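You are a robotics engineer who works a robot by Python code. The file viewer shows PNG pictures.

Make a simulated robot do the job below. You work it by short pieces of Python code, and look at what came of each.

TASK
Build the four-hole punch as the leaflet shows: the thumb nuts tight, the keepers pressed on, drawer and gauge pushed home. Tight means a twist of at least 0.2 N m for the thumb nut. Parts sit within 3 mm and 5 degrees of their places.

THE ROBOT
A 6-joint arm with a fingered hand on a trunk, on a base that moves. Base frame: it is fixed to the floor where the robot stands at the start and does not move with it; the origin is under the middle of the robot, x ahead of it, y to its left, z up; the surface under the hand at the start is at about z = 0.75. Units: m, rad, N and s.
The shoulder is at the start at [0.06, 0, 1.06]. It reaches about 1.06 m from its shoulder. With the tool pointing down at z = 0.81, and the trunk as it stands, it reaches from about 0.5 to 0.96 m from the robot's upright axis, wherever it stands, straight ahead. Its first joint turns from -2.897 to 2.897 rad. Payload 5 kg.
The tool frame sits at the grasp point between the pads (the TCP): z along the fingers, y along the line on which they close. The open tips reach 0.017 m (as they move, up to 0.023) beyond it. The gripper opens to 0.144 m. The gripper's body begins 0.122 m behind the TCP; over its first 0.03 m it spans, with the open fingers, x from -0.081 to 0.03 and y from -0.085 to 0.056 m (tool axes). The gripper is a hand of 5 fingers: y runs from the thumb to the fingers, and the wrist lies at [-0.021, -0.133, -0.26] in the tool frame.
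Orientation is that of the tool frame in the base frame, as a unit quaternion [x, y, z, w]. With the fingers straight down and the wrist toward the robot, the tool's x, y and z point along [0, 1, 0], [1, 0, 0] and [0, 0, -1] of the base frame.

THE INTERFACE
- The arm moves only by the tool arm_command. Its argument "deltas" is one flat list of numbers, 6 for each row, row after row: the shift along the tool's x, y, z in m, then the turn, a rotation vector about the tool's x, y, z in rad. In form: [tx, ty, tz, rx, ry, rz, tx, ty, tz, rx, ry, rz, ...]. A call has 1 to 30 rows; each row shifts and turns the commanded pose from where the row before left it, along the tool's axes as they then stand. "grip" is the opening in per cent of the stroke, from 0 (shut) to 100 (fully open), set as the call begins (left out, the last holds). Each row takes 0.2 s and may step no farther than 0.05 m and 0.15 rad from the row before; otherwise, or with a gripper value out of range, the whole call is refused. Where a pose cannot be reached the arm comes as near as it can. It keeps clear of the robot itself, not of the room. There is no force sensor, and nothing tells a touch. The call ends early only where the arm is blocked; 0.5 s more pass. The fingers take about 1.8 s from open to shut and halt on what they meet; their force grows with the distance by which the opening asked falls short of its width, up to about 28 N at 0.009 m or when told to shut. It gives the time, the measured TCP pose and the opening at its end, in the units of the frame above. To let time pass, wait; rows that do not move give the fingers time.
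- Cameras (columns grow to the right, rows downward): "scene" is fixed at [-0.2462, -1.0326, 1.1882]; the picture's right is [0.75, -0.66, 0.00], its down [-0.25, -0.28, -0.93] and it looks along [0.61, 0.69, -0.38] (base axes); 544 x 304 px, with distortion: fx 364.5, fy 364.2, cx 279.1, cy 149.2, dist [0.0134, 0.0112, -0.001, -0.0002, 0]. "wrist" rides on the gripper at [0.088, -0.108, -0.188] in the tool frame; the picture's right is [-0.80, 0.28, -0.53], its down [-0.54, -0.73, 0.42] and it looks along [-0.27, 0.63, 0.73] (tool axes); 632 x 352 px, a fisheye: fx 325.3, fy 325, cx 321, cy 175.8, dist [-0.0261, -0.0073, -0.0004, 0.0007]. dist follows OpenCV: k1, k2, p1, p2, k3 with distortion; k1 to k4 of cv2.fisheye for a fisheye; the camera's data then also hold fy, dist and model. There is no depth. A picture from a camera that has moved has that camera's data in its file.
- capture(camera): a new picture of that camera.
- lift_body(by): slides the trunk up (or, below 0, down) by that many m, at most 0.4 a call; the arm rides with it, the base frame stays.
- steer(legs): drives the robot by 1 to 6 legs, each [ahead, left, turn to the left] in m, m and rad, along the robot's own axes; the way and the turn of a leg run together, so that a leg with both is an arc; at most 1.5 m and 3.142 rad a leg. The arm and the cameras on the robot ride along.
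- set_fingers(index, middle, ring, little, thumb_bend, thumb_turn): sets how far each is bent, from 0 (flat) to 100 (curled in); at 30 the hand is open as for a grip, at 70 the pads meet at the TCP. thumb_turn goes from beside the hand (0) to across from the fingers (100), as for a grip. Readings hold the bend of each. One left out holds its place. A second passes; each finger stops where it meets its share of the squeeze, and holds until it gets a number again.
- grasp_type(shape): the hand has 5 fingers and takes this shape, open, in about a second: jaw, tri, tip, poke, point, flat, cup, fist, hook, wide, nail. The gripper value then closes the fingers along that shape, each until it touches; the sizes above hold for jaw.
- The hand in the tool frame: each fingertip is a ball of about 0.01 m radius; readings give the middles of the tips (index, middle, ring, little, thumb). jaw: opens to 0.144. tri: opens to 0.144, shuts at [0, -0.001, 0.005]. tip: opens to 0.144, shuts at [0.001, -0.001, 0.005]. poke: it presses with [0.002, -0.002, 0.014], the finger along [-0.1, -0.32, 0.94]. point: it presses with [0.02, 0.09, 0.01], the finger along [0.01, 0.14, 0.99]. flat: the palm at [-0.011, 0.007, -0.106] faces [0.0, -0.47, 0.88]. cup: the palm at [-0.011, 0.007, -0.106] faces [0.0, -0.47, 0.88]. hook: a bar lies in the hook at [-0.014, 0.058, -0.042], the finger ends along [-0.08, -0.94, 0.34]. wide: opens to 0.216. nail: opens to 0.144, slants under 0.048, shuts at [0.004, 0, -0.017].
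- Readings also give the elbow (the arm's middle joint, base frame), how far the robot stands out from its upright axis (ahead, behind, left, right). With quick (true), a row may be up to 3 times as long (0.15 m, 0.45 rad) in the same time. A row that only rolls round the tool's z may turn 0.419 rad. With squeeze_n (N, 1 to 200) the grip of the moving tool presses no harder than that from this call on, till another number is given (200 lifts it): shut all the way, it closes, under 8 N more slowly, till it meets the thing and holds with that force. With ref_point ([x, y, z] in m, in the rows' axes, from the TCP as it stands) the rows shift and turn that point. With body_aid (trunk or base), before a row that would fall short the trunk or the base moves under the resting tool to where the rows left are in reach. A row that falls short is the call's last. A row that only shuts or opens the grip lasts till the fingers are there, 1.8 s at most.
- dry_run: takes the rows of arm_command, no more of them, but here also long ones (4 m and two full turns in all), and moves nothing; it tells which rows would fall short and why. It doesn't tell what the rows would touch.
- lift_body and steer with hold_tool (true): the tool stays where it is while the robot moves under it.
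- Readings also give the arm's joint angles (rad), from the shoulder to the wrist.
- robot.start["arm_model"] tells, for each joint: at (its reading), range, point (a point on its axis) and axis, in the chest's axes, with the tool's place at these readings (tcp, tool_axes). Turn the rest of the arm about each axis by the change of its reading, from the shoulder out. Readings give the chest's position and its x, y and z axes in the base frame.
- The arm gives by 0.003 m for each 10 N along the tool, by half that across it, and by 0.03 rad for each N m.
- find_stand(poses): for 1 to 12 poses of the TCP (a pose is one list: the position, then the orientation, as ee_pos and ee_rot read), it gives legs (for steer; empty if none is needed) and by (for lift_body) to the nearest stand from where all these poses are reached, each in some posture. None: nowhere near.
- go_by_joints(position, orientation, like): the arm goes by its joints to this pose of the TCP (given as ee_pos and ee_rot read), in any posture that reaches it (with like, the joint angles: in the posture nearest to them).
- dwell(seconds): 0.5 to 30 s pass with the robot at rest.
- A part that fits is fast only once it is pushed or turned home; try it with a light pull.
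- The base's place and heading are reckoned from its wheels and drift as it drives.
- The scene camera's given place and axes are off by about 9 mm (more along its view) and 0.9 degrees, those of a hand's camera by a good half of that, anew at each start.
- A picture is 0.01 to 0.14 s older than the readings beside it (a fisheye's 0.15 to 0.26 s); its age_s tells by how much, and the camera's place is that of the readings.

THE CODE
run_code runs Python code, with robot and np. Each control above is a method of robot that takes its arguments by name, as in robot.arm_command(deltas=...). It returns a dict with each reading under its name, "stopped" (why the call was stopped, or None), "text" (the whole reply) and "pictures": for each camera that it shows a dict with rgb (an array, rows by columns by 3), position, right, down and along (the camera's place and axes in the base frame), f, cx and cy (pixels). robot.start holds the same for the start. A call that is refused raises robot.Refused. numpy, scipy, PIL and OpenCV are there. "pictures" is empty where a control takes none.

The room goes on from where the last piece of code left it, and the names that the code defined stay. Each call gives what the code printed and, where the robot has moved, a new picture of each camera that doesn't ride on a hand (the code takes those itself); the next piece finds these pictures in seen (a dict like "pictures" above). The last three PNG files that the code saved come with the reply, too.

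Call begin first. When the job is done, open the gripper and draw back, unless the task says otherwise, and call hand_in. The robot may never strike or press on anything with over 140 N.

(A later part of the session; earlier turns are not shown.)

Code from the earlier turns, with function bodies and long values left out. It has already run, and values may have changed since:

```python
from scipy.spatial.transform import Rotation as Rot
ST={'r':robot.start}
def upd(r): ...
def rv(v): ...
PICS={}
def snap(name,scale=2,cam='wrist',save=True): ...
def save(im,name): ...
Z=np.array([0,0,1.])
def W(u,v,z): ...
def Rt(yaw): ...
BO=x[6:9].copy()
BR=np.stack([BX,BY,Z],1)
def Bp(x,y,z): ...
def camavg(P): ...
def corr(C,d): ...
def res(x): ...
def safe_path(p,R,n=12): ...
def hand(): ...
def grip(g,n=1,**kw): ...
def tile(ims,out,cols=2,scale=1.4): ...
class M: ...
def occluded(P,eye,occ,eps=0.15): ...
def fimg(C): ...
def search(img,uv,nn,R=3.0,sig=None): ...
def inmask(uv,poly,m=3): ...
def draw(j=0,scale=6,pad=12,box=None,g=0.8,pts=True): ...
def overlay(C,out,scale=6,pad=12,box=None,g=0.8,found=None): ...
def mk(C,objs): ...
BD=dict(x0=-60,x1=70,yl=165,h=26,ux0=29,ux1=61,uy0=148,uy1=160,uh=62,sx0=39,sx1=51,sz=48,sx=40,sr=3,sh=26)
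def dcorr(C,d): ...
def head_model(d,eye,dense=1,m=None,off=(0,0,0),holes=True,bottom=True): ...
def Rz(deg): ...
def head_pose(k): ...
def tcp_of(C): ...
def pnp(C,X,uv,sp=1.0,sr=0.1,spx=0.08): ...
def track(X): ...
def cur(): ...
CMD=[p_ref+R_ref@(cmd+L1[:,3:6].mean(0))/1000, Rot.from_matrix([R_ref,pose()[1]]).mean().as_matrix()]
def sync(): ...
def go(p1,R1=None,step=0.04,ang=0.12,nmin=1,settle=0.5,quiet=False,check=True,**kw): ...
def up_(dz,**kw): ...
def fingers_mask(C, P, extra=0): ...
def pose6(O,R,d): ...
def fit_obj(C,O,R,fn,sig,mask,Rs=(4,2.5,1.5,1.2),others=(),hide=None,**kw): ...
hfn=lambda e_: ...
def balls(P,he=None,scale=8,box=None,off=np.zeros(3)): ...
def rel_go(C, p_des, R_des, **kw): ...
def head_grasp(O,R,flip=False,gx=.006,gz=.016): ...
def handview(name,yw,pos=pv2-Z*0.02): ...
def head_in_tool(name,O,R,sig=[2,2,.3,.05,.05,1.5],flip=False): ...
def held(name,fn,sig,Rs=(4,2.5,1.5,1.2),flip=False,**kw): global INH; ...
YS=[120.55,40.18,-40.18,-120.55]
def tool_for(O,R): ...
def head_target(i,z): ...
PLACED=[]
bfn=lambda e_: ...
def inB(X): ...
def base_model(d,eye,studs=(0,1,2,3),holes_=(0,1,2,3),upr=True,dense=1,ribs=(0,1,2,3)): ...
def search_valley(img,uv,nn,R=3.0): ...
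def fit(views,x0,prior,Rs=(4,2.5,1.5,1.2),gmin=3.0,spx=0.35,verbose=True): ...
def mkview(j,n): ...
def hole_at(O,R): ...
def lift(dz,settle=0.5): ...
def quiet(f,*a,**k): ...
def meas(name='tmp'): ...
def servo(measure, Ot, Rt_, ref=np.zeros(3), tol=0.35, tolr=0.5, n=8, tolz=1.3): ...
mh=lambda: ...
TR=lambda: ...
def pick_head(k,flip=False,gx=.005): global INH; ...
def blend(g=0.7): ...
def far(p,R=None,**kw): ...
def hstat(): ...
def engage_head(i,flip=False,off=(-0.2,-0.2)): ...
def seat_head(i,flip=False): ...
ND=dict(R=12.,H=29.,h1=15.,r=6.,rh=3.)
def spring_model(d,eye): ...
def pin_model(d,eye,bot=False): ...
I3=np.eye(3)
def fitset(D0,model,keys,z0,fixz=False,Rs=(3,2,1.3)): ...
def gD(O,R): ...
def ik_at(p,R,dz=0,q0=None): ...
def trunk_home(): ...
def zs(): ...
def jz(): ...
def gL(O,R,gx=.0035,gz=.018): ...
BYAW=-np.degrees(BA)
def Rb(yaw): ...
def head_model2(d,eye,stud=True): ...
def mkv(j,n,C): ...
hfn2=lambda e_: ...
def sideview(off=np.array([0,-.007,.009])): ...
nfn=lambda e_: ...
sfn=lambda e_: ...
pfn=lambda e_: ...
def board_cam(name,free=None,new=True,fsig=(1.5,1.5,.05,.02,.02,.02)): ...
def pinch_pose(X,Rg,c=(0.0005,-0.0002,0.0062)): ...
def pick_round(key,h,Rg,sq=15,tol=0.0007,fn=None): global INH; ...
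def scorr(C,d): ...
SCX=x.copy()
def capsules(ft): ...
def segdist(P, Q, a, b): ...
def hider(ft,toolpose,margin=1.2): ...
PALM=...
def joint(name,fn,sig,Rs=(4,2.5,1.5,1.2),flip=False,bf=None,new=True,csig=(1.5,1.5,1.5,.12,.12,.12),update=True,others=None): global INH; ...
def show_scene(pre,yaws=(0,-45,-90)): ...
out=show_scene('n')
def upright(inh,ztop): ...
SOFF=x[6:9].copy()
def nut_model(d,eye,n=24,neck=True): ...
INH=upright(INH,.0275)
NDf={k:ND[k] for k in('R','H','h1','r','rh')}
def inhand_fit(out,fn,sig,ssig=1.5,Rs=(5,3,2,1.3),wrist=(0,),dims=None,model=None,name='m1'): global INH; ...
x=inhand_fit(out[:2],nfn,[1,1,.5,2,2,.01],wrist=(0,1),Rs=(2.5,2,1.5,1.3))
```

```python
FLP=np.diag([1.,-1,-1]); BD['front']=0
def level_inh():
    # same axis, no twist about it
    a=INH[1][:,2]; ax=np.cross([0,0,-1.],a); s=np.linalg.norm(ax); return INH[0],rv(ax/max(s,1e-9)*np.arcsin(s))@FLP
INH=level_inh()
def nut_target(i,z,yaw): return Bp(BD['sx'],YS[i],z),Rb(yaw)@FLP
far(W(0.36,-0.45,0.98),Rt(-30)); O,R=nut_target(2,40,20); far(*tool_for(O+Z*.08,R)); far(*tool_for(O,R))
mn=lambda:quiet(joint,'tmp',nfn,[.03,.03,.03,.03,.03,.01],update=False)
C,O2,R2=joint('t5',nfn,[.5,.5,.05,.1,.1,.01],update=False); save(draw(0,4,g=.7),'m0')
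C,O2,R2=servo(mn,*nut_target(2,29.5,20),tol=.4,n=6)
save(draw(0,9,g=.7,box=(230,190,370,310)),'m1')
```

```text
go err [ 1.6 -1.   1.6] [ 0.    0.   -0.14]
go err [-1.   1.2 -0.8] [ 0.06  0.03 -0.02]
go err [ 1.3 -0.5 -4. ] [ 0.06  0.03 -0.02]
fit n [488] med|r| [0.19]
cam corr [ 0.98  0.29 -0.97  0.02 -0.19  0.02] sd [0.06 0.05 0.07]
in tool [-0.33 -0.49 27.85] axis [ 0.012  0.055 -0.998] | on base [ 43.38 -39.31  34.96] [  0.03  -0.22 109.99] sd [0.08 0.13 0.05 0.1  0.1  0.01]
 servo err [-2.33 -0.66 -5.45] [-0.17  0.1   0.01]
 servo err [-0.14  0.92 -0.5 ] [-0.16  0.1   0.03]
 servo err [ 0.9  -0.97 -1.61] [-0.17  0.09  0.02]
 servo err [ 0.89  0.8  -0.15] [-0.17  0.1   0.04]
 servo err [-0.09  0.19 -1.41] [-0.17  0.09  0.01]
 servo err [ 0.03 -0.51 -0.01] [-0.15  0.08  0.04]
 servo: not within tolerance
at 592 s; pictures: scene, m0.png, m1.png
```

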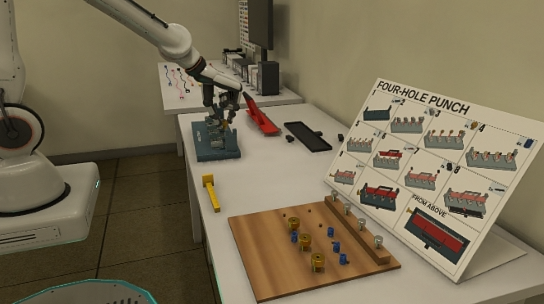

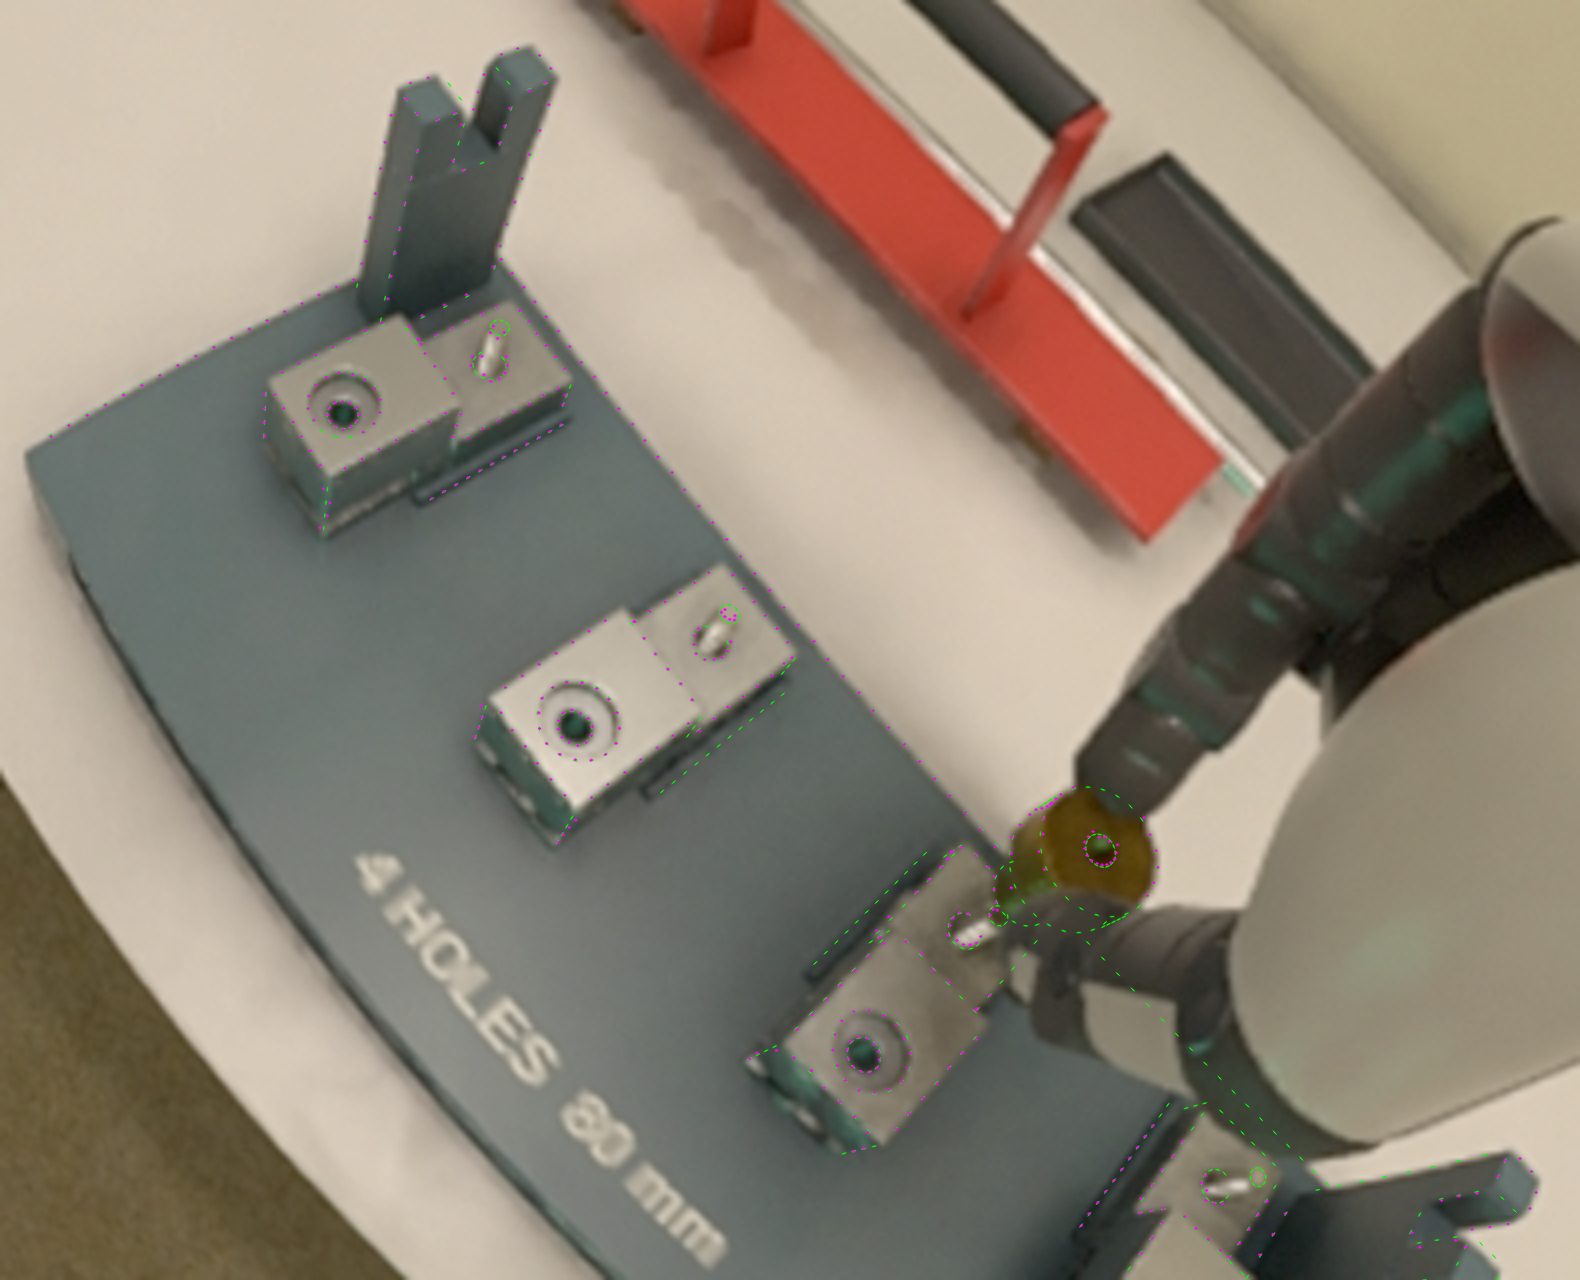

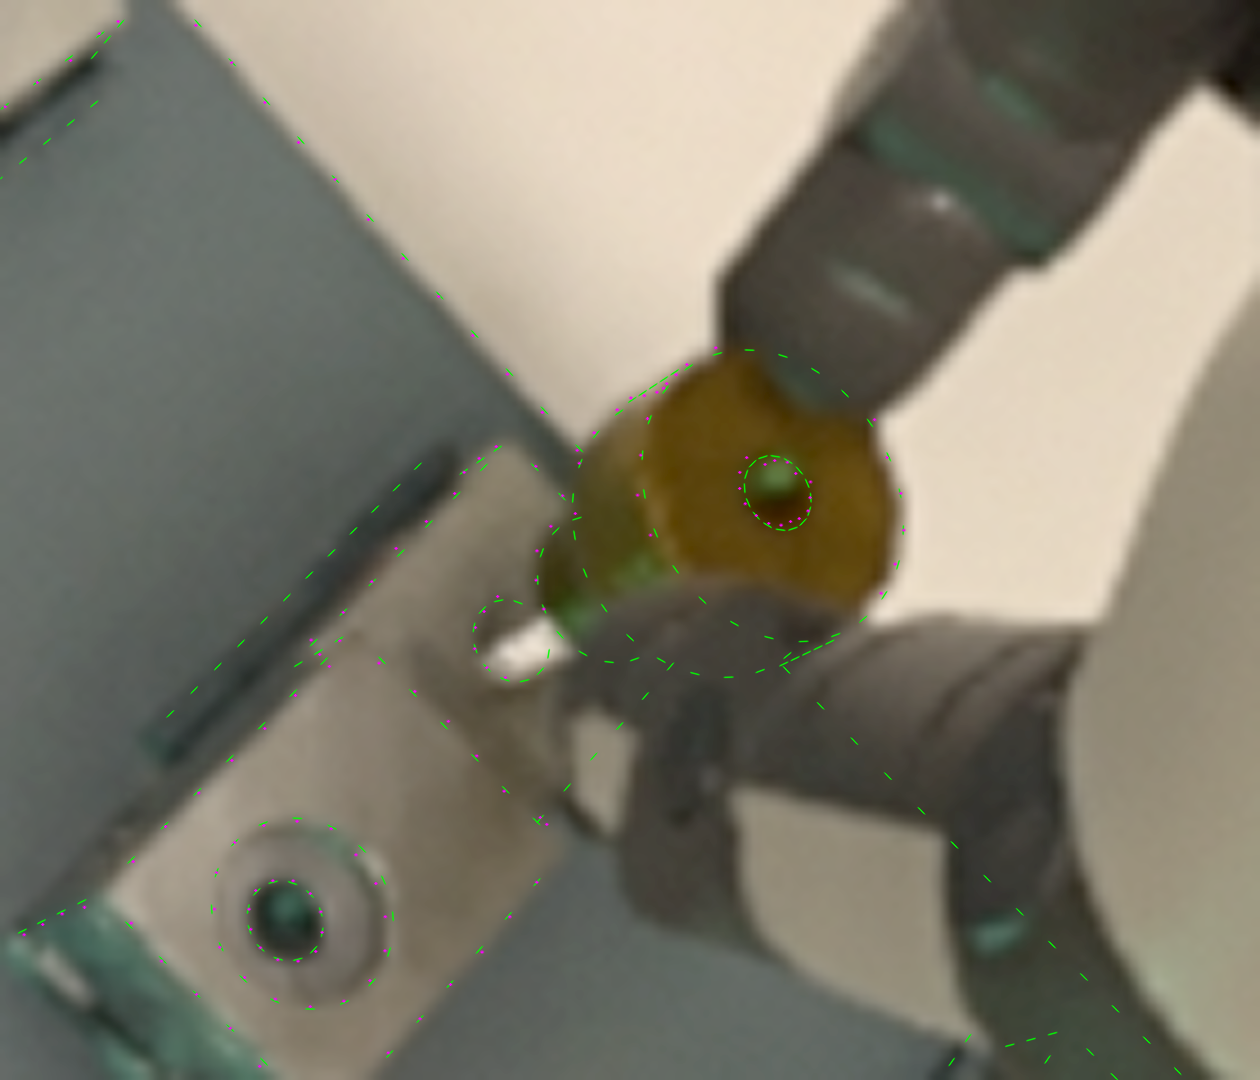

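```python
joint('tmp',nfn,[.3,.3,.05,.1,.1,.01])
def nstat(fn=None,sig=[.5,.5,.05,1.5,1.5,.01],pr=True):
    C,O2,R2=quiet(joint,'tmp',fn or nfn,sig,update=False); p,R=tcp_of(C); Or=p+R@INH[0]; lag=BR.T@(p-CMD[0])*1000
    if pr: print('rigid',inB(Or).round(2),'fit',inB(O2).round(2),'axis',(BR.T@R2[:,2]).round(3)[:2],'true-cmd',lag.round(2),'jz',round(jz(),1),np.array(ST['r']['fingertips'])[[0,4]].round(4).ravel()*1000)
    return C,inB(Or),lag
C,o,l0=nstat()
lift(-0.002); nstat()
for i in range(5):
    lift(-0.0015); C,o,l=nstat()
    if l[2]-l0[2]>1.5: break
save(draw(0,9,g=.7,box=(230,190,370,310)),'m1')
```

```text
fit n [479] med|r| [0.19]
cam corr [ 0.83  0.14 -1.27  0.   -0.27  0.07] sd [0.06 0.05 0.08]
in tool [-0.32 -0.41 27.86] axis [ 0.012  0.055 -0.998] | on base [ 41.08 -39.44  29.53] [  0.03  -0.22 109.96] sd [0.08 0.12 0.05 0.1  0.1  0.01]
rigid [ 41.09 -39.43  29.52] fit [ 41.19 -39.27  29.52] axis [-0.008 -0.01 ] true-cmd [-0.13  0.44  1.01] jz -106.1 [  1.2  19.1   4.9   0.4 -18.8   4.1]
rigid [ 40.64 -39.52  27.05] fit [ 40.75 -39.43  27.05] axis [-0.011 -0.01 ] true-cmd [-0.58  0.34  0.54] jz -104.7 [  1.2  19.1   4.9   0.4 -18.8   4.1]
rigid [ 41.03 -39.8   25.96] fit [ 41.17 -39.71  25.96] axis [-0.01  -0.009] true-cmd [-0.19  0.06  0.95] jz -106.4 [  1.2  19.1   4.9   0.4 -18.8   4.1]
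rigid [ 41.32 -39.02  24.64] fit [ 41.47 -39.28  24.64] axis [-0.009  0.003] true-cmd [0.08 0.84 1.13] jz -105.0 [  1.2  19.1   4.9   0.4 -18.8   4.1]
rigid [ 40.89 -39.24  22.55] fit [ 41.17 -39.69  22.55] axis [-0.018  0.011] true-cmd [-0.33  0.63  0.55] jz -106.4 [  1.2  19.1   4.9   0.4 -18.8   4.1]
rigid [ 41.28 -39.49  21.73] fit [ 41.47 -39.68  21.73] axis [-0.009  0.002] true-cmd [0.05 0.36 1.22] jz -103.9 [  1.2  19.1   4.9   0.4 -18.8   4.1]
rigid [ 40.62 -39.5   19.67] fit [ 41.01 -40.18  19.67] axis [-0.016  0.021] true-cmd [-0.61  0.36  0.66] jz -105.9 [  1.2  19.1   4.9   0.4 -18.8   4.1]
at 599 s; pictures: scene, m1.png
```

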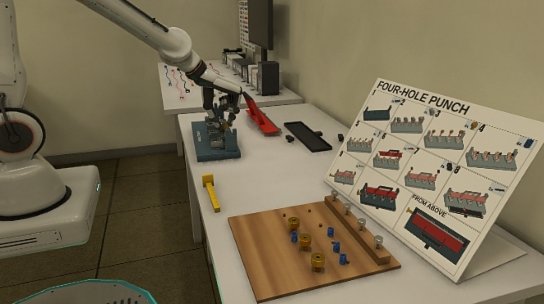

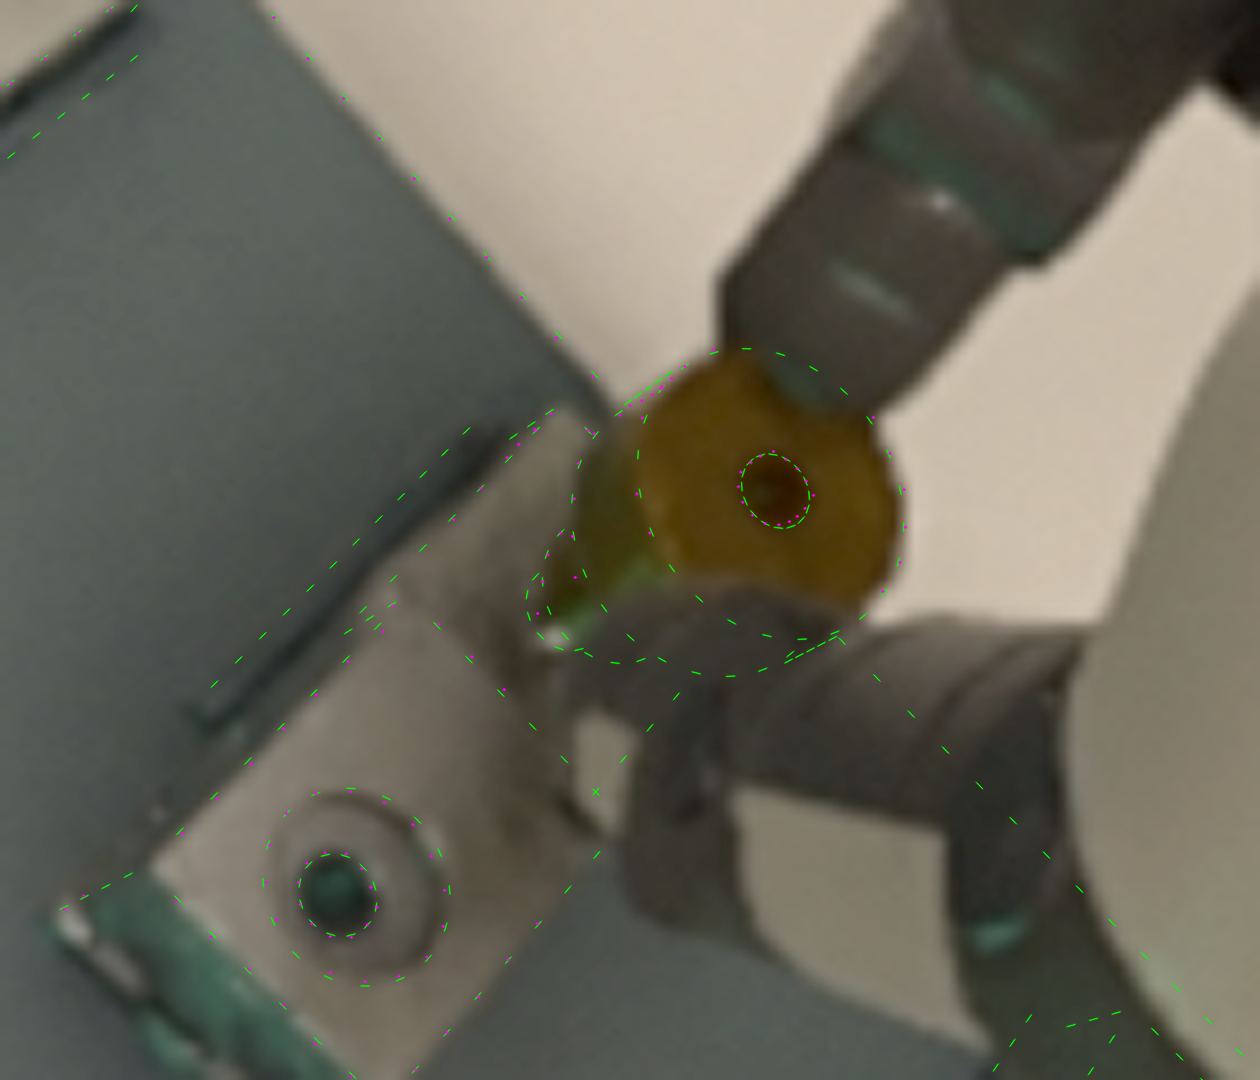

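```python
for i in range(5):
    lift(-0.001); C,o,l=nstat()
    if l[2]-l0[2]>1.0: break
save(draw(0,9,g=.7,box=(230,190,370,310)),'m1')
```

```text
rigid [ 40.9  -39.72  18.61] fit [ 41.15 -39.94  18.62] axis [-0.01   0.004] true-cmd [-0.31  0.14  0.61] jz -105.9 [  1.2  19.1   4.9   0.4 -18.8   4.1]
rigid [ 41.22 -39.95  17.76] fit [ 41.41 -39.96  17.76] axis [-0.011 -0.001] true-cmd [-0.01 -0.1   0.75] jz -105.8 [  1.2  19.1   4.9   0.4 -18.8   4.1]
rigid [ 40.9  -39.03  16.6 ] fit [ 41.31 -39.89  16.61] axis [-0.013  0.016] true-cmd [-0.33  0.83  0.6 ] jz -105.9 [  1.2  19.1   4.9   0.4 -18.8   4.1]
rigid [ 41.48 -39.82  15.17] fit [ 41.59 -40.24  15.17] axis [-0.006 -0.016] true-cmd [0.28 0.04 0.17] jz -107.3 [  1.2  19.1   4.9   0.4 -18.8   4.1]
rigid [ 41.55 -39.98  14.95] fit [ 41.81 -40.28  14.96] axis [-0.002 -0.008] true-cmd [ 0.29 -0.12  0.95] jz -104.7 [  1.2  19.1   4.9   0.4 -18.8   4.1]
at 604 s; pictures: scene, m1.png
```

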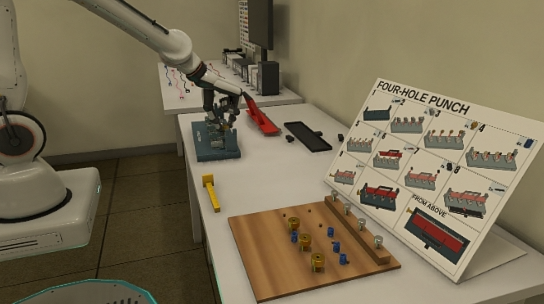

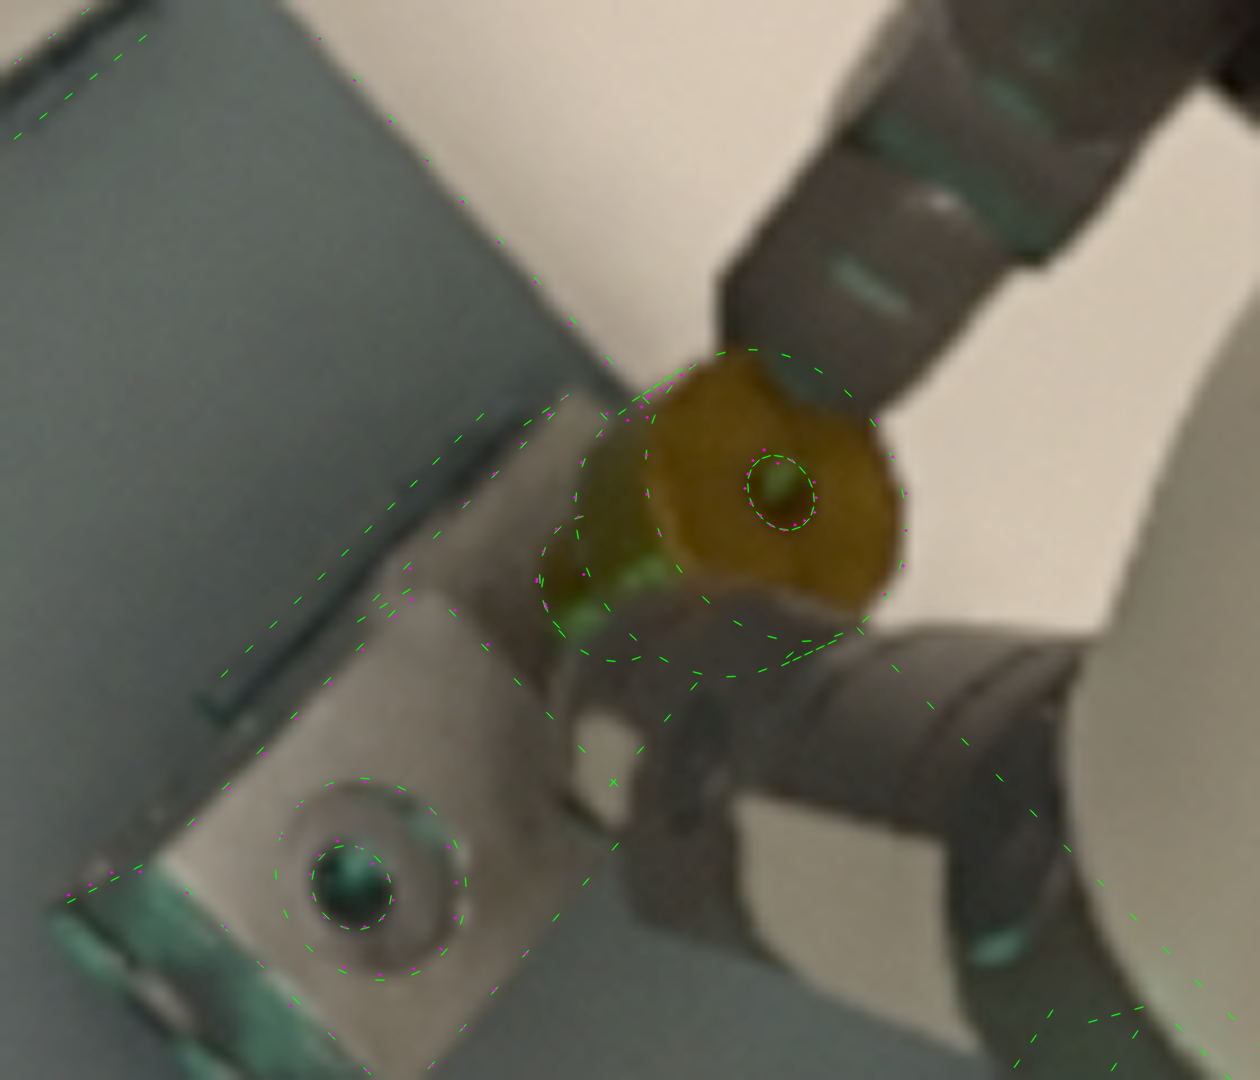

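```python
ims=[]
for i in range(2):
    lift(-0.001); C,o,l=nstat(); ims.append(draw(0,7,g=.7,box=(250,200,370,310)))
tile(ims,'m1',scale=1)
```

```text
rigid [ 41.66 -39.92  14.62] fit [ 42.01 -40.31  14.62] axis [-0.005 -0.012] true-cmd [ 0.38 -0.08  1.61] jz -104.4 [  1.2  19.1   4.9   0.4 -18.8   4.1]
rigid [ 41.65 -39.96  14.4 ] fit [ 42.1  -40.35  14.41] axis [ 0.002 -0.007] true-cmd [ 0.34 -0.13  2.39] jz -105.7 [  1.2  19.1   4.9   0.4 -18.8   4.1]
at 607 s; pictures: scene, m1.png
```

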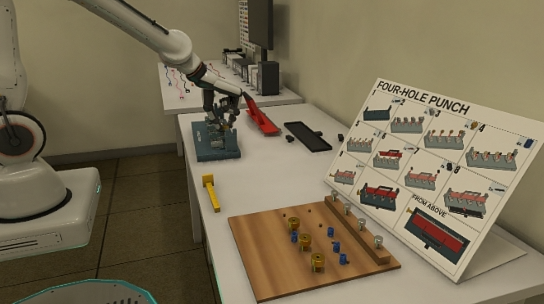

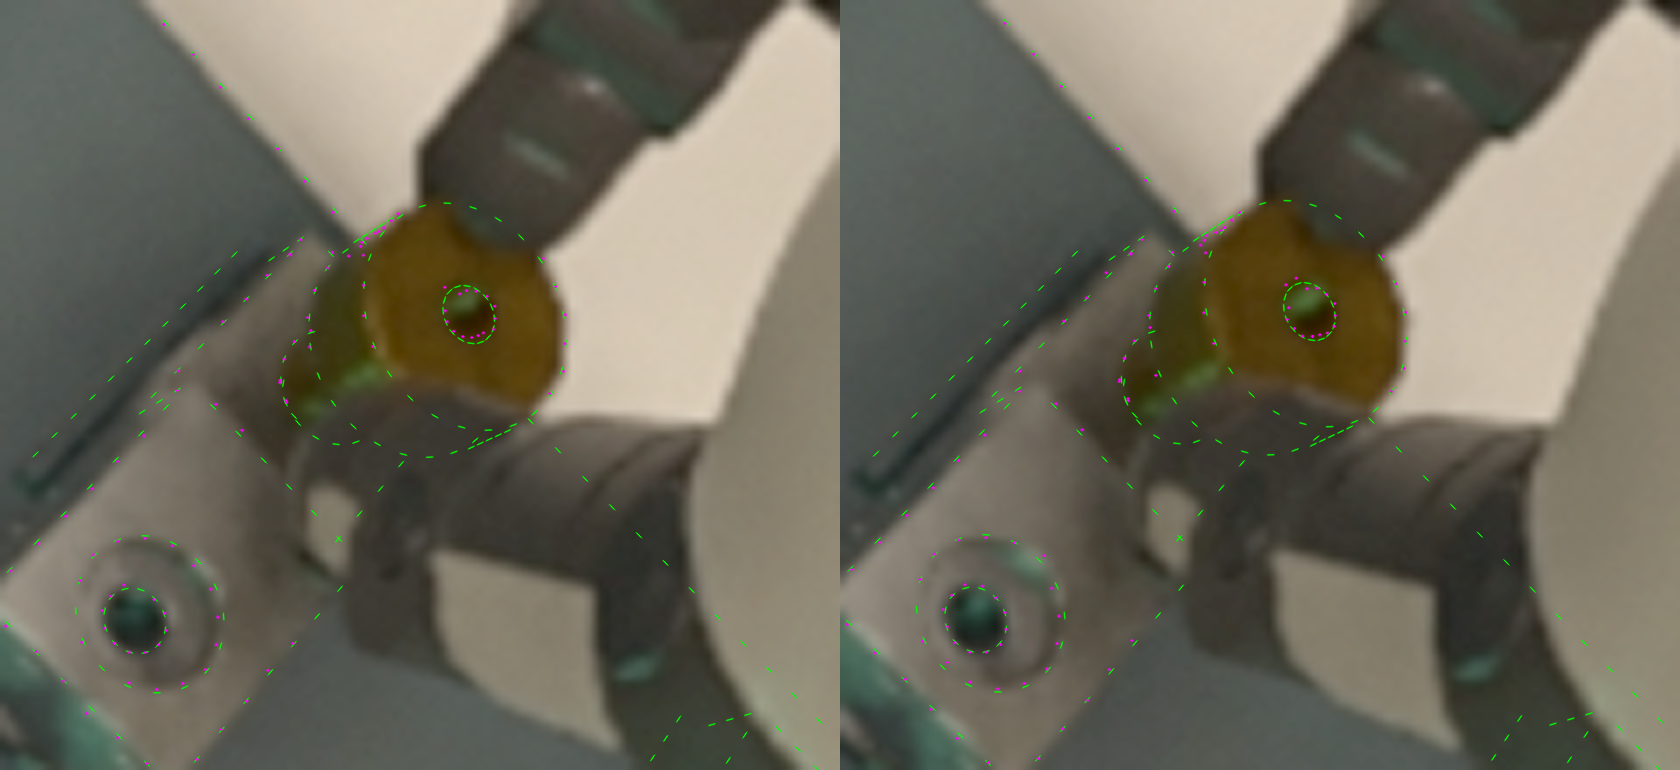

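```python
lift(0.0015); grip(21); upd(robot.dwell(seconds=.5)); lift(0.012); hand()
def nut_on(i,z0=14,name='tmp',new=True,pr=True,sig=(.15,.15,3,.3,.3,.01)):
    P=snap(name,save=False) if new else PICS[name]; C0=camavg(P); O=Bp(BD['sx'],YS[i],z0)
    def v(x): return dcorr(C0,x[:6]),[(BO,BR,bfn)]+PLACED+[(*pose6(O,BR,x[6:]),nfn)],PALM
    v.hide=hider(P['rd']['fingertips'],tcp_of); sg=np.r_[[1.5]*3,[.12]*3,sig]
    x,sd=quiet(fit,[v],np.zeros(12),lambda x:x/sg,Rs=(4,2.5,1.5,1.2)); C=dcorr(C0,x[:6]); p,R=tcp_of(C)
    if pr: print('nut z',round(z0+x[8],2),'+-',sd[8].round(2),'xy',x[6:8].round(2),'| tcp',inB(p).round(2),'yaw',round(np.degrees(np.arctan2(R[1,1],R[0,1]))-BYAW,1),'true-cmd',(BR.T@(p-CMD[0])*1000).round(2))
    return C,z0+x[8]
nut_on(2); save(draw(0,9,g=.7,box=(230,190,370,310)),'m1')
```

```text
tip 0.0301 [61.0, 94.0, 96.0, 96.0, 62.0, 100.0] [[-0.6, 25.2, 5.7], [-12.7, -4.6, -68.2], [-34.7, -10.0, -80.6], [-52.0, -11.7, -88.5], [0.3, -26.9, 3.6]]
nut z 15.79 +- 0.28 xy [0.02 0.01] | tcp [ 39.53 -40.09  54.28] yaw 20.0 true-cmd [-0.61  0.25  0.94]
at 611 s; pictures: scene, m1.png
```

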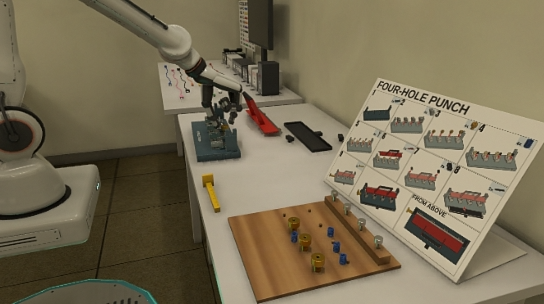

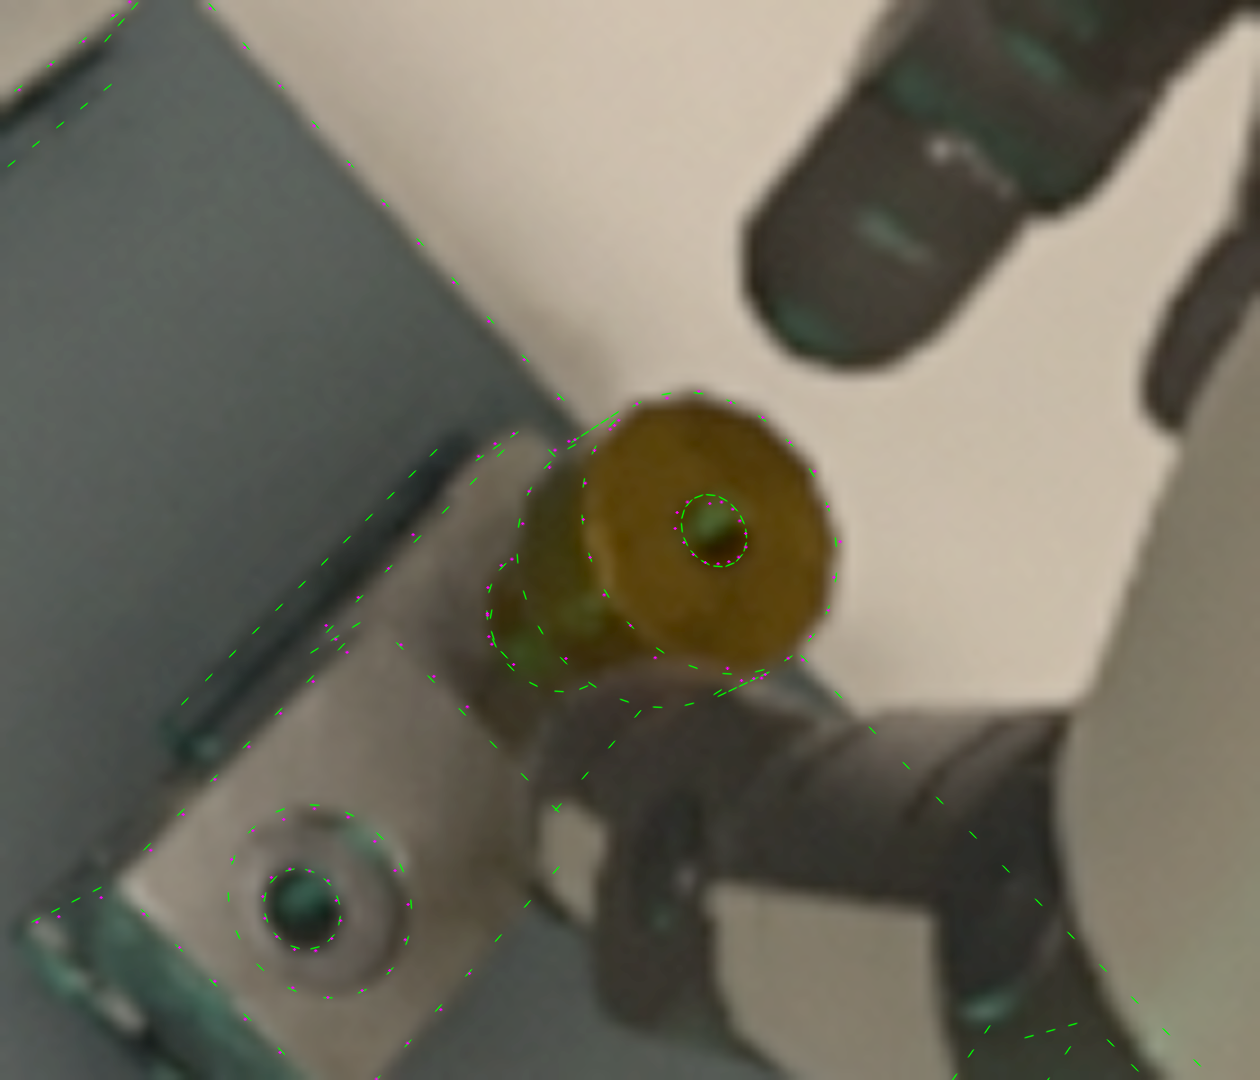

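```python
PC=np.array([0.0003,0.0007,0.])   # nut axis in the tool frame at the pinch
def at_nut(i,z,yaw,tilt=I3):
    R=Rb(yaw)@tilt; c=PC+[0,0,.005]; return Bp(BD['sx'],YS[i],z-5)-R@c,R
def place_tool(i,z,yaw,z0,tilt=I3,tol=0.7,n=4):
    p,R=at_nut(i,z,yaw,tilt)
    for it in range(n):
        C,zn=nut_on(i,z0,pr=False); pp,RR=tcp_of(C); d=p-pp; w_=Rot.from_matrix(R@RR.T).as_rotvec()
        if (np.hypot(*d[:2])<tol/1000 and abs(d[2])<0.0012 and np.linalg.norm(w_)<0.015) or it==n-1: break
        if np.linalg.norm(w_)<0.006: w_=w_*0
        if np.linalg.norm(d)<0.0012: go(CMD[0]+Z*0.002,quiet=True,settle=0); d=d-Z*0.002
        go(CMD[0]+d,rv(w_)@CMD[1],step=.01,ang=.12,quiet=True)
    if abs(d[2])>0.0004: lift(d[2])
    return nut_on(i,zn)
def turn(i,deg,dz=0,ang=0.1,**kw):
    c=CMD[0]+CMD[1]@(PC+[0,0,.005]); R=Rz(deg)@CMD[1]; return go(c+Z*dz-R@(PC+[0,0,.005]),R,ang=ang,quiet=True,check=False,**kw)
trunk_home(); turn(2,40); C,zn=place_tool(2,44.5,60,15.8)
grip(0,squeeze_n=15); upd(robot.dwell(seconds=.5)); hand(); nut_on(2,zn); ims=[draw(0,6,g=.7,box=(260,190,370,300))]
for k in range(3):
    turn(2,-50); C,zn=nut_on(2,zn); hand(); ims.append(draw(0,6,g=.7,box=(260,190,370,300)))
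grip(21); upd(robot.dwell(seconds=.5)); C,zn=nut_on(2,zn); ims.append(draw(0,6,g=.7,box=(260,190,370,300)))
tile(ims,'m1',3,.8)
```

```text
nut z 15.88 +- 0.29 xy [-0.02  0.06] | tcp [ 41.29 -40.66  43.87] yaw 60.1 true-cmd [0.34 0.64 0.26]
tip 0.0191 [64.0, 100.0, 100.0, 100.0, 65.0, 100.0] [[1.3, 19.1, 5.5], [-11.6, -3.7, -81.7], [-35.7, -8.5, -91.1], [-51.6, -7.8, -98.7], [0.2, -19.8, 4.3]]
nut z 16.0 +- 0.3 xy [-0.02  0.04] | tcp [ 41.34 -40.04  43.9 ] yaw 60.1 true-cmd [0.38 1.26 0.3 ]
nut z 15.84 +- 0.29 xy [-0.   -0.03] | tcp [ 41.41 -40.06  44.12] yaw 10.2 true-cmd [1.   0.9  0.51]
tip 0.0178 [64.0, 100.0, 100.0, 100.0, 65.0, 100.0] [[1.3, 19.1, 5.5], [-12.1, -2.9, -83.0], [-36.5, -5.9, -93.7], [-52.2, -7.6, -99.8], [0.2, -19.8, 4.3]]
nut z 16.01 +- 0.29 xy [0.03 0.01] | tcp [ 41.51 -40.3   44.31] yaw -39.9 true-cmd [1.2  0.02 0.7 ]
tip 0.0177 [64.0, 100.0, 100.0, 100.0, 65.0, 100.0] [[0.9, 18.3, 6.4], [-12.1, -2.9, -83.0], [-36.5, -5.9, -93.7], [-52.2, -7.6, -99.8], [0.2, -19.8, 4.3]]
nut z 15.62 +- 0.32 xy [-0.08  0.06] | tcp [ 41.5  -40.21  44.03] yaw -90.2 true-cmd [ 0.76 -0.37  0.42]
tip 0.0176 [64.0, 100.0, 100.0, 100.0, 65.0, 100.0] [[0.4, 18.8, 6.2], [-12.1, -2.9, -83.0], [-36.5, -5.9, -93.7], [-52.2, -7.6, -99.8], [0.2, -19.8, 4.3]]
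nut z 15.71 +- 0.3 xy [-0.02  0.04] | tcp [ 42.91 -39.39  44.88] yaw -90.1 true-cmd [2.17 0.45 1.27]
at 631 s; pictures: scene, m1.png
```

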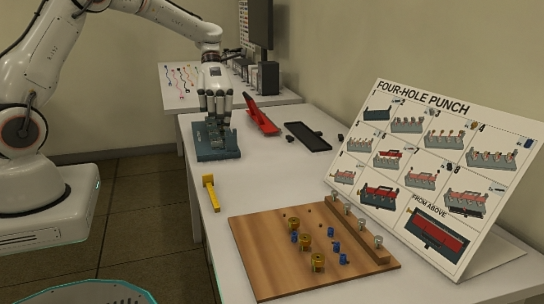

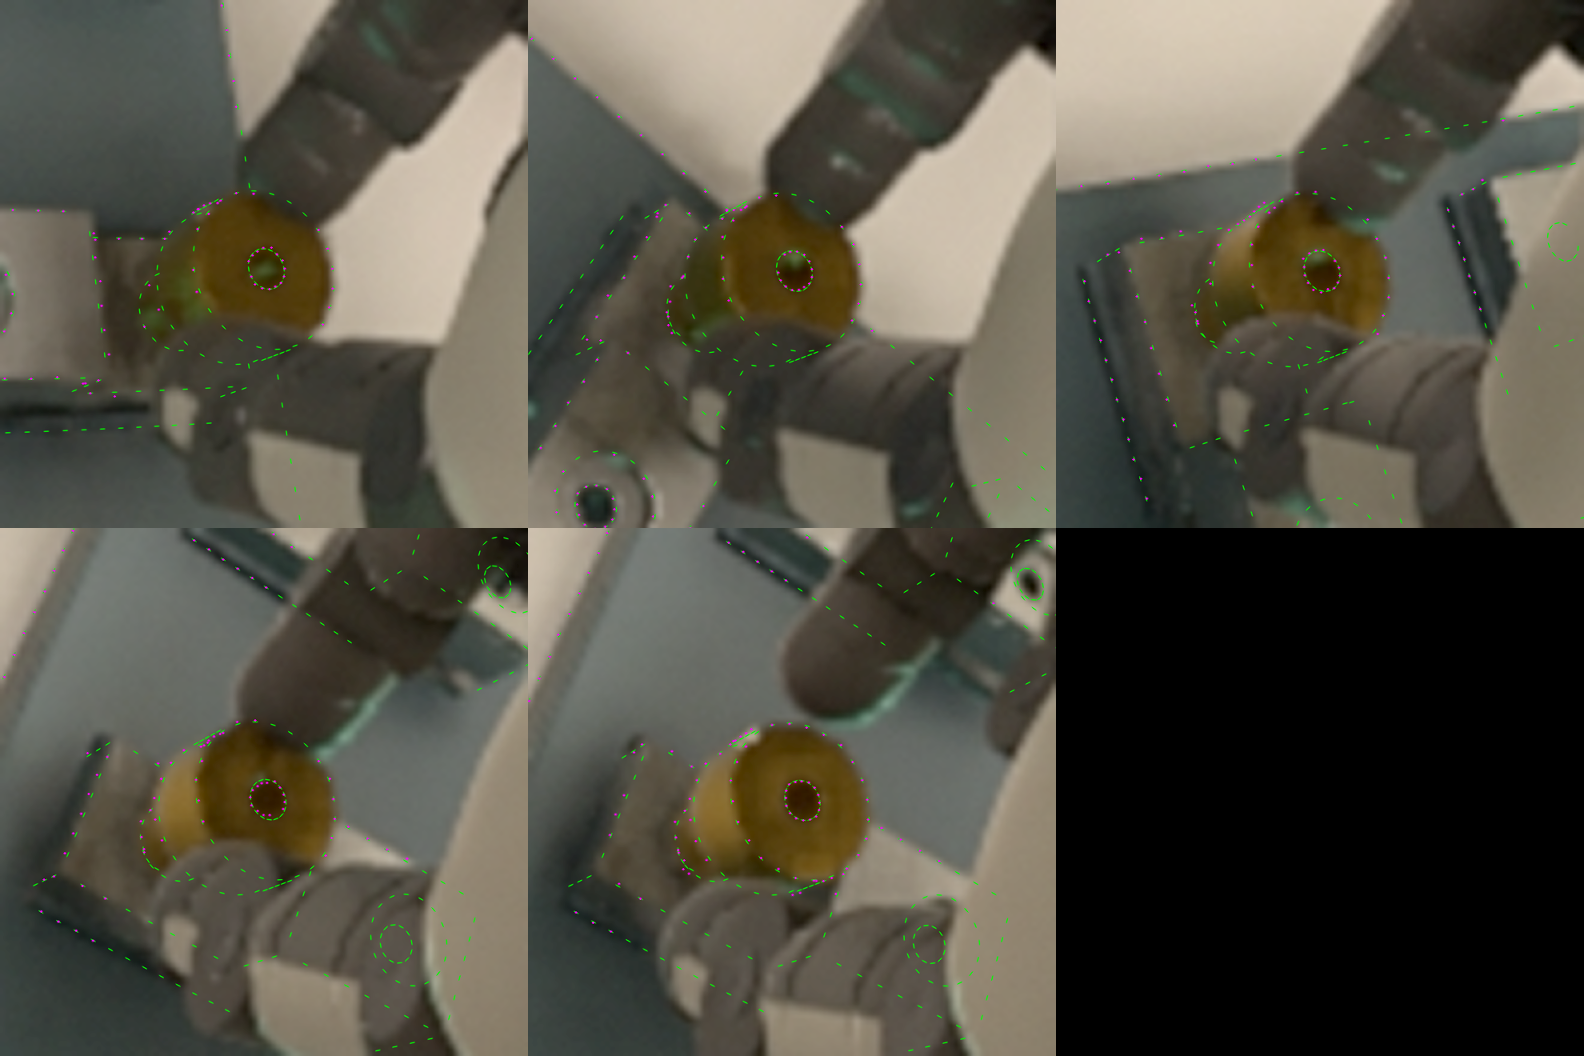

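```python
def yaw_now(): return np.degrees(np.arctan2(CMD[1][1,1],CMD[1][0,1]))-BYAW
def stroke(i,zn,y0,y1,ztcp,sq=15,push=0.001,tilt=I3):
    turn(i,y0-yaw_now(),ang=.15); C,zn=place_tool(i,ztcp,y0,zn,tilt,tol=.9,n=3)
    grip(0,squeeze_n=sq)
    if push: lift(-push,settle=0)
    turn(i,y1-y0,ang=.1); C,z2=nut_on(i,zn); hand()
    grip(21); upd(robot.dwell(seconds=.5)); return zn
for k in range(3): zn=stroke(2,zn,60,-90,44.5)
turn(2,150,ang=.15); C,zn=place_tool(2,44.5,60,zn)
```

```text
nut z 15.47 +- 0.3 xy [-0.02  0.03] | tcp [ 40.99 -40.79  44.41] yaw 60.4 true-cmd [0.4  1.69 0.63]
nut z 15.29 +- 0.33 xy [-0.01  0.01] | tcp [ 41.36 -39.87  44.33] yaw -90.2 true-cmd [1.06 1.13 1.56]
tip 0.0148 [64.0, 100.0, 100.0, 100.0, 66.0, 100.0] [[1.4, 18.9, 5.9], [-12.2, -2.6, -82.7], [-36.5, -6.4, -92.7], [-52.6, -6.9, -99.8], [0.0, -20.5, 4.5]]
nut z 14.9 +- 0.29 xy [-0.    0.03] | tcp [ 40.15 -41.22  44.45] yaw 59.9 true-cmd [-0.43  1.26  0.55]
nut z 15.03 +- 0.34 xy [-0.06  0.06] | tcp [ 41.09 -40.81  44.21] yaw -90.1 true-cmd [0.8  0.19 1.31]
tip 0.019 [65.0, 100.0, 100.0, 100.0, 65.0, 100.0] [[0.5, 18.4, 6.1], [-12.4, -2.7, -84.2], [-36.6, -7.4, -93.4], [-52.8, -7.2, -100.3], [1.0, -20.2, 3.9]]
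nut z 14.47 +- 0.3 xy [-0.01  0.07] | tcp [ 40.54 -40.95  45.12] yaw 59.8 true-cmd [0.55 0.41 2.05]
nut z 14.53 +- 0.34 xy [-0.07  0.06] | tcp [ 40.95 -40.51  43.93] yaw -90.3 true-cmd [ 1.26 -0.63  1.86]
tip 0.0175 [64.0, 100.0, 100.0, 100.0, 64.0, 100.0] [[1.6, 17.6, 5.8], [-11.4, -3.1, -84.5], [-35.9, -6.8, -92.8], [-52.9, -7.3, -100.0], [1.3, -19.7, 4.4]]
nut z 14.2 +- 0.3 xy [-0.02  0.05] | tcp [ 40.77 -40.83  43.86] yaw 59.4 true-cmd [0.78 0.53 1.09]
at 688 s; pictures: scene
```

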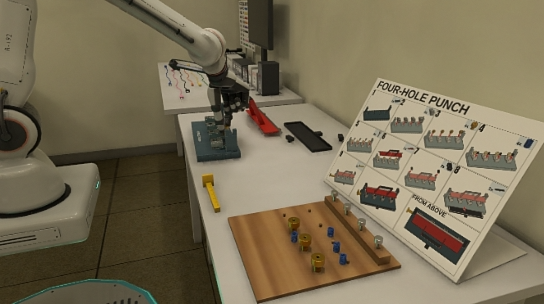

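```python
def yaw_true(C): R=tcp_of(C)[1]; return np.degrees(np.arctan2(R[1,1],R[0,1]))-BYAW
def ftx(): f=np.array(ST['r']['fingertips'])*1000; return f[[0,4]].round(1).tolist()
def stroke(i,zn,y0,y1,ztcp,sq=15,push=0.0005,tilt=I3,op=21,im=None):
    turn(i,y0-yaw_now(),ang=.15); C,zn=quiet(place_tool,i,ztcp,y0,zn,tilt,tol=.9,n=3); zt=inB(tcp_of(C)[0])[2]
    grip(0,squeeze_n=sq); f0=ftx()
    if push: lift(-push,settle=0)
    turn(i,y1-y0,ang=.1); C1,z2=nut_on(i,zn,'tq1',pr=False); f1=ftx(); j1=ST['r']['joint angles']
    if im is not None: im.append(draw(0,6,g=.7,box=(260,190,370,300)))
    grip(op); upd(robot.dwell(seconds=.5)); C2,z3=nut_on(i,zn,'tq2',pr=False)
    print('z start %.2f (tcp %.1f) end %.2f | yaw held %.2f free %.2f back %.2f deg = %.2f Nm'%(zn,zt,z3,yaw_true(C1),yaw_true(C2),yaw_true(C1)-yaw_true(C2),np.radians(yaw_true(C1)-yaw_true(C2))/.03),f0,f1,np.array(j1)-ST['r']['joint angles'])
    return zn
for k in range(3): zn=stroke(2,zn,60,-90,44.0)
```

```text
z start 14.30 (tcp 43.9) end 14.25 | yaw held -90.29 free -90.25 back -0.04 deg = -0.02 Nm [[0.9, 20.2, 5.5], [0.1, -21.6, 3.3]] [[0.3, 17.8, 5.8], [0.4, -20.4, 2.9]] [0.    0.    0.    0.002 0.    0.    0.   ]
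go err [ 0.3 -2.3  3.6] [-0.69 -0.2  -0.73]
z start 13.81 (tcp 44.1) end 13.75 | yaw held -90.09 free -89.99 back -0.10 deg = -0.06 Nm [[1.4, 19.6, 5.6], [-0.2, -19.9, 3.8]] [[1.2, 18.4, 6.4], [1.5, -20.5, 4.5]] [ 0.    -0.003  0.     0.002 -0.003  0.     0.003]
go err [-0.  -1.5  4.9] [-0.57 -0.7  -0.6 ]
z start 13.55 (tcp 43.5) end 13.41 | yaw held -90.76 free -90.72 back -0.04 deg = -0.02 Nm [[0.2, 20.4, 6.7], [-0.1, -20.2, 4.5]] [[0.7, 17.6, 5.9], [0.1, -19.5, 3.1]] [-0.002 -0.005  0.     0.002  0.     0.     0.003]
at 732 s; pictures: scene
```

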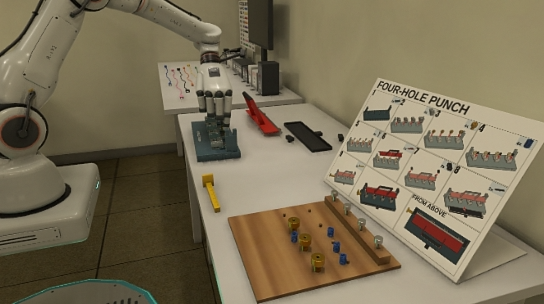

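```python
blend(.8)
for k in range(2): zn=stroke(2,zn,60,-90,43.8); blend(.6)
print(TR())
```

```text
z start 13.07 (tcp 44.0) end 12.96 | yaw held -90.20 free -89.93 back -0.28 deg = -0.16 Nm [[1.6, 18.8, 6.4], [-0.8, -20.1, 2.7]] [[0.7, 17.8, 6.8], [0.8, -19.9, 3.6]] [-0.002 -0.002  0.    -0.001 -0.001  0.005  0.   ]
go err [ 1.4 -2.   3.3] [-0.25 -0.59 -0.35]
z start 12.76 (tcp 43.4) end 12.83 | yaw held -90.00 free -90.05 back 0.05 deg = 0.03 Nm [[1.0, 19.9, 4.5], [0.3, -19.7, 3.6]] [[0.6, 16.8, 5.4], [0.9, -18.5, 2.9]] [ 0.    -0.003  0.     0.    -0.007  0.002  0.002]
[-0.345, 0.245]
at 766 s; pictures: scene
```

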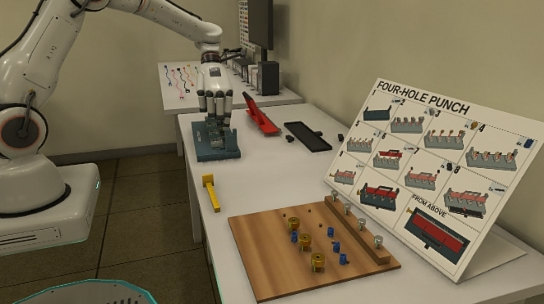

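```python
ims=[]
for k in range(2): zn=stroke(2,zn,60,-90,43.6,im=ims); blend(.6)
tile(ims,'m1',2,1)
```

```text
go err [-0.2 -2.4  6.9] [-0.67 -0.57 -0.6 ]
z start 12.39 (tcp 43.7) end 12.29 | yaw held -90.77 free -90.55 back -0.22 deg = -0.13 Nm [[1.4, 18.9, 5.9], [0.7, -19.8, 3.8]] [[1.3, 9.7, 3.6], [0.1, -10.5, 2.5]] [ 0.    -0.003  0.    -0.004 -0.012  0.011 -0.002]
go err [ 2.2 -2.2  4.5] [-0.32 -0.73 -0.46]
z start 12.10 (tcp 43.4) end 12.30 | yaw held -90.54 free -90.47 back -0.06 deg = -0.04 Nm [[1.0, 18.2, 6.1], [0.3, -20.1, 4.7]] [[1.1, 17.3, 5.4], [1.3, -19.4, 3.2]] [ 0.    -0.002  0.    -0.003 -0.011  0.007  0.002]
at 797 s; pictures: scene, m1.png
```

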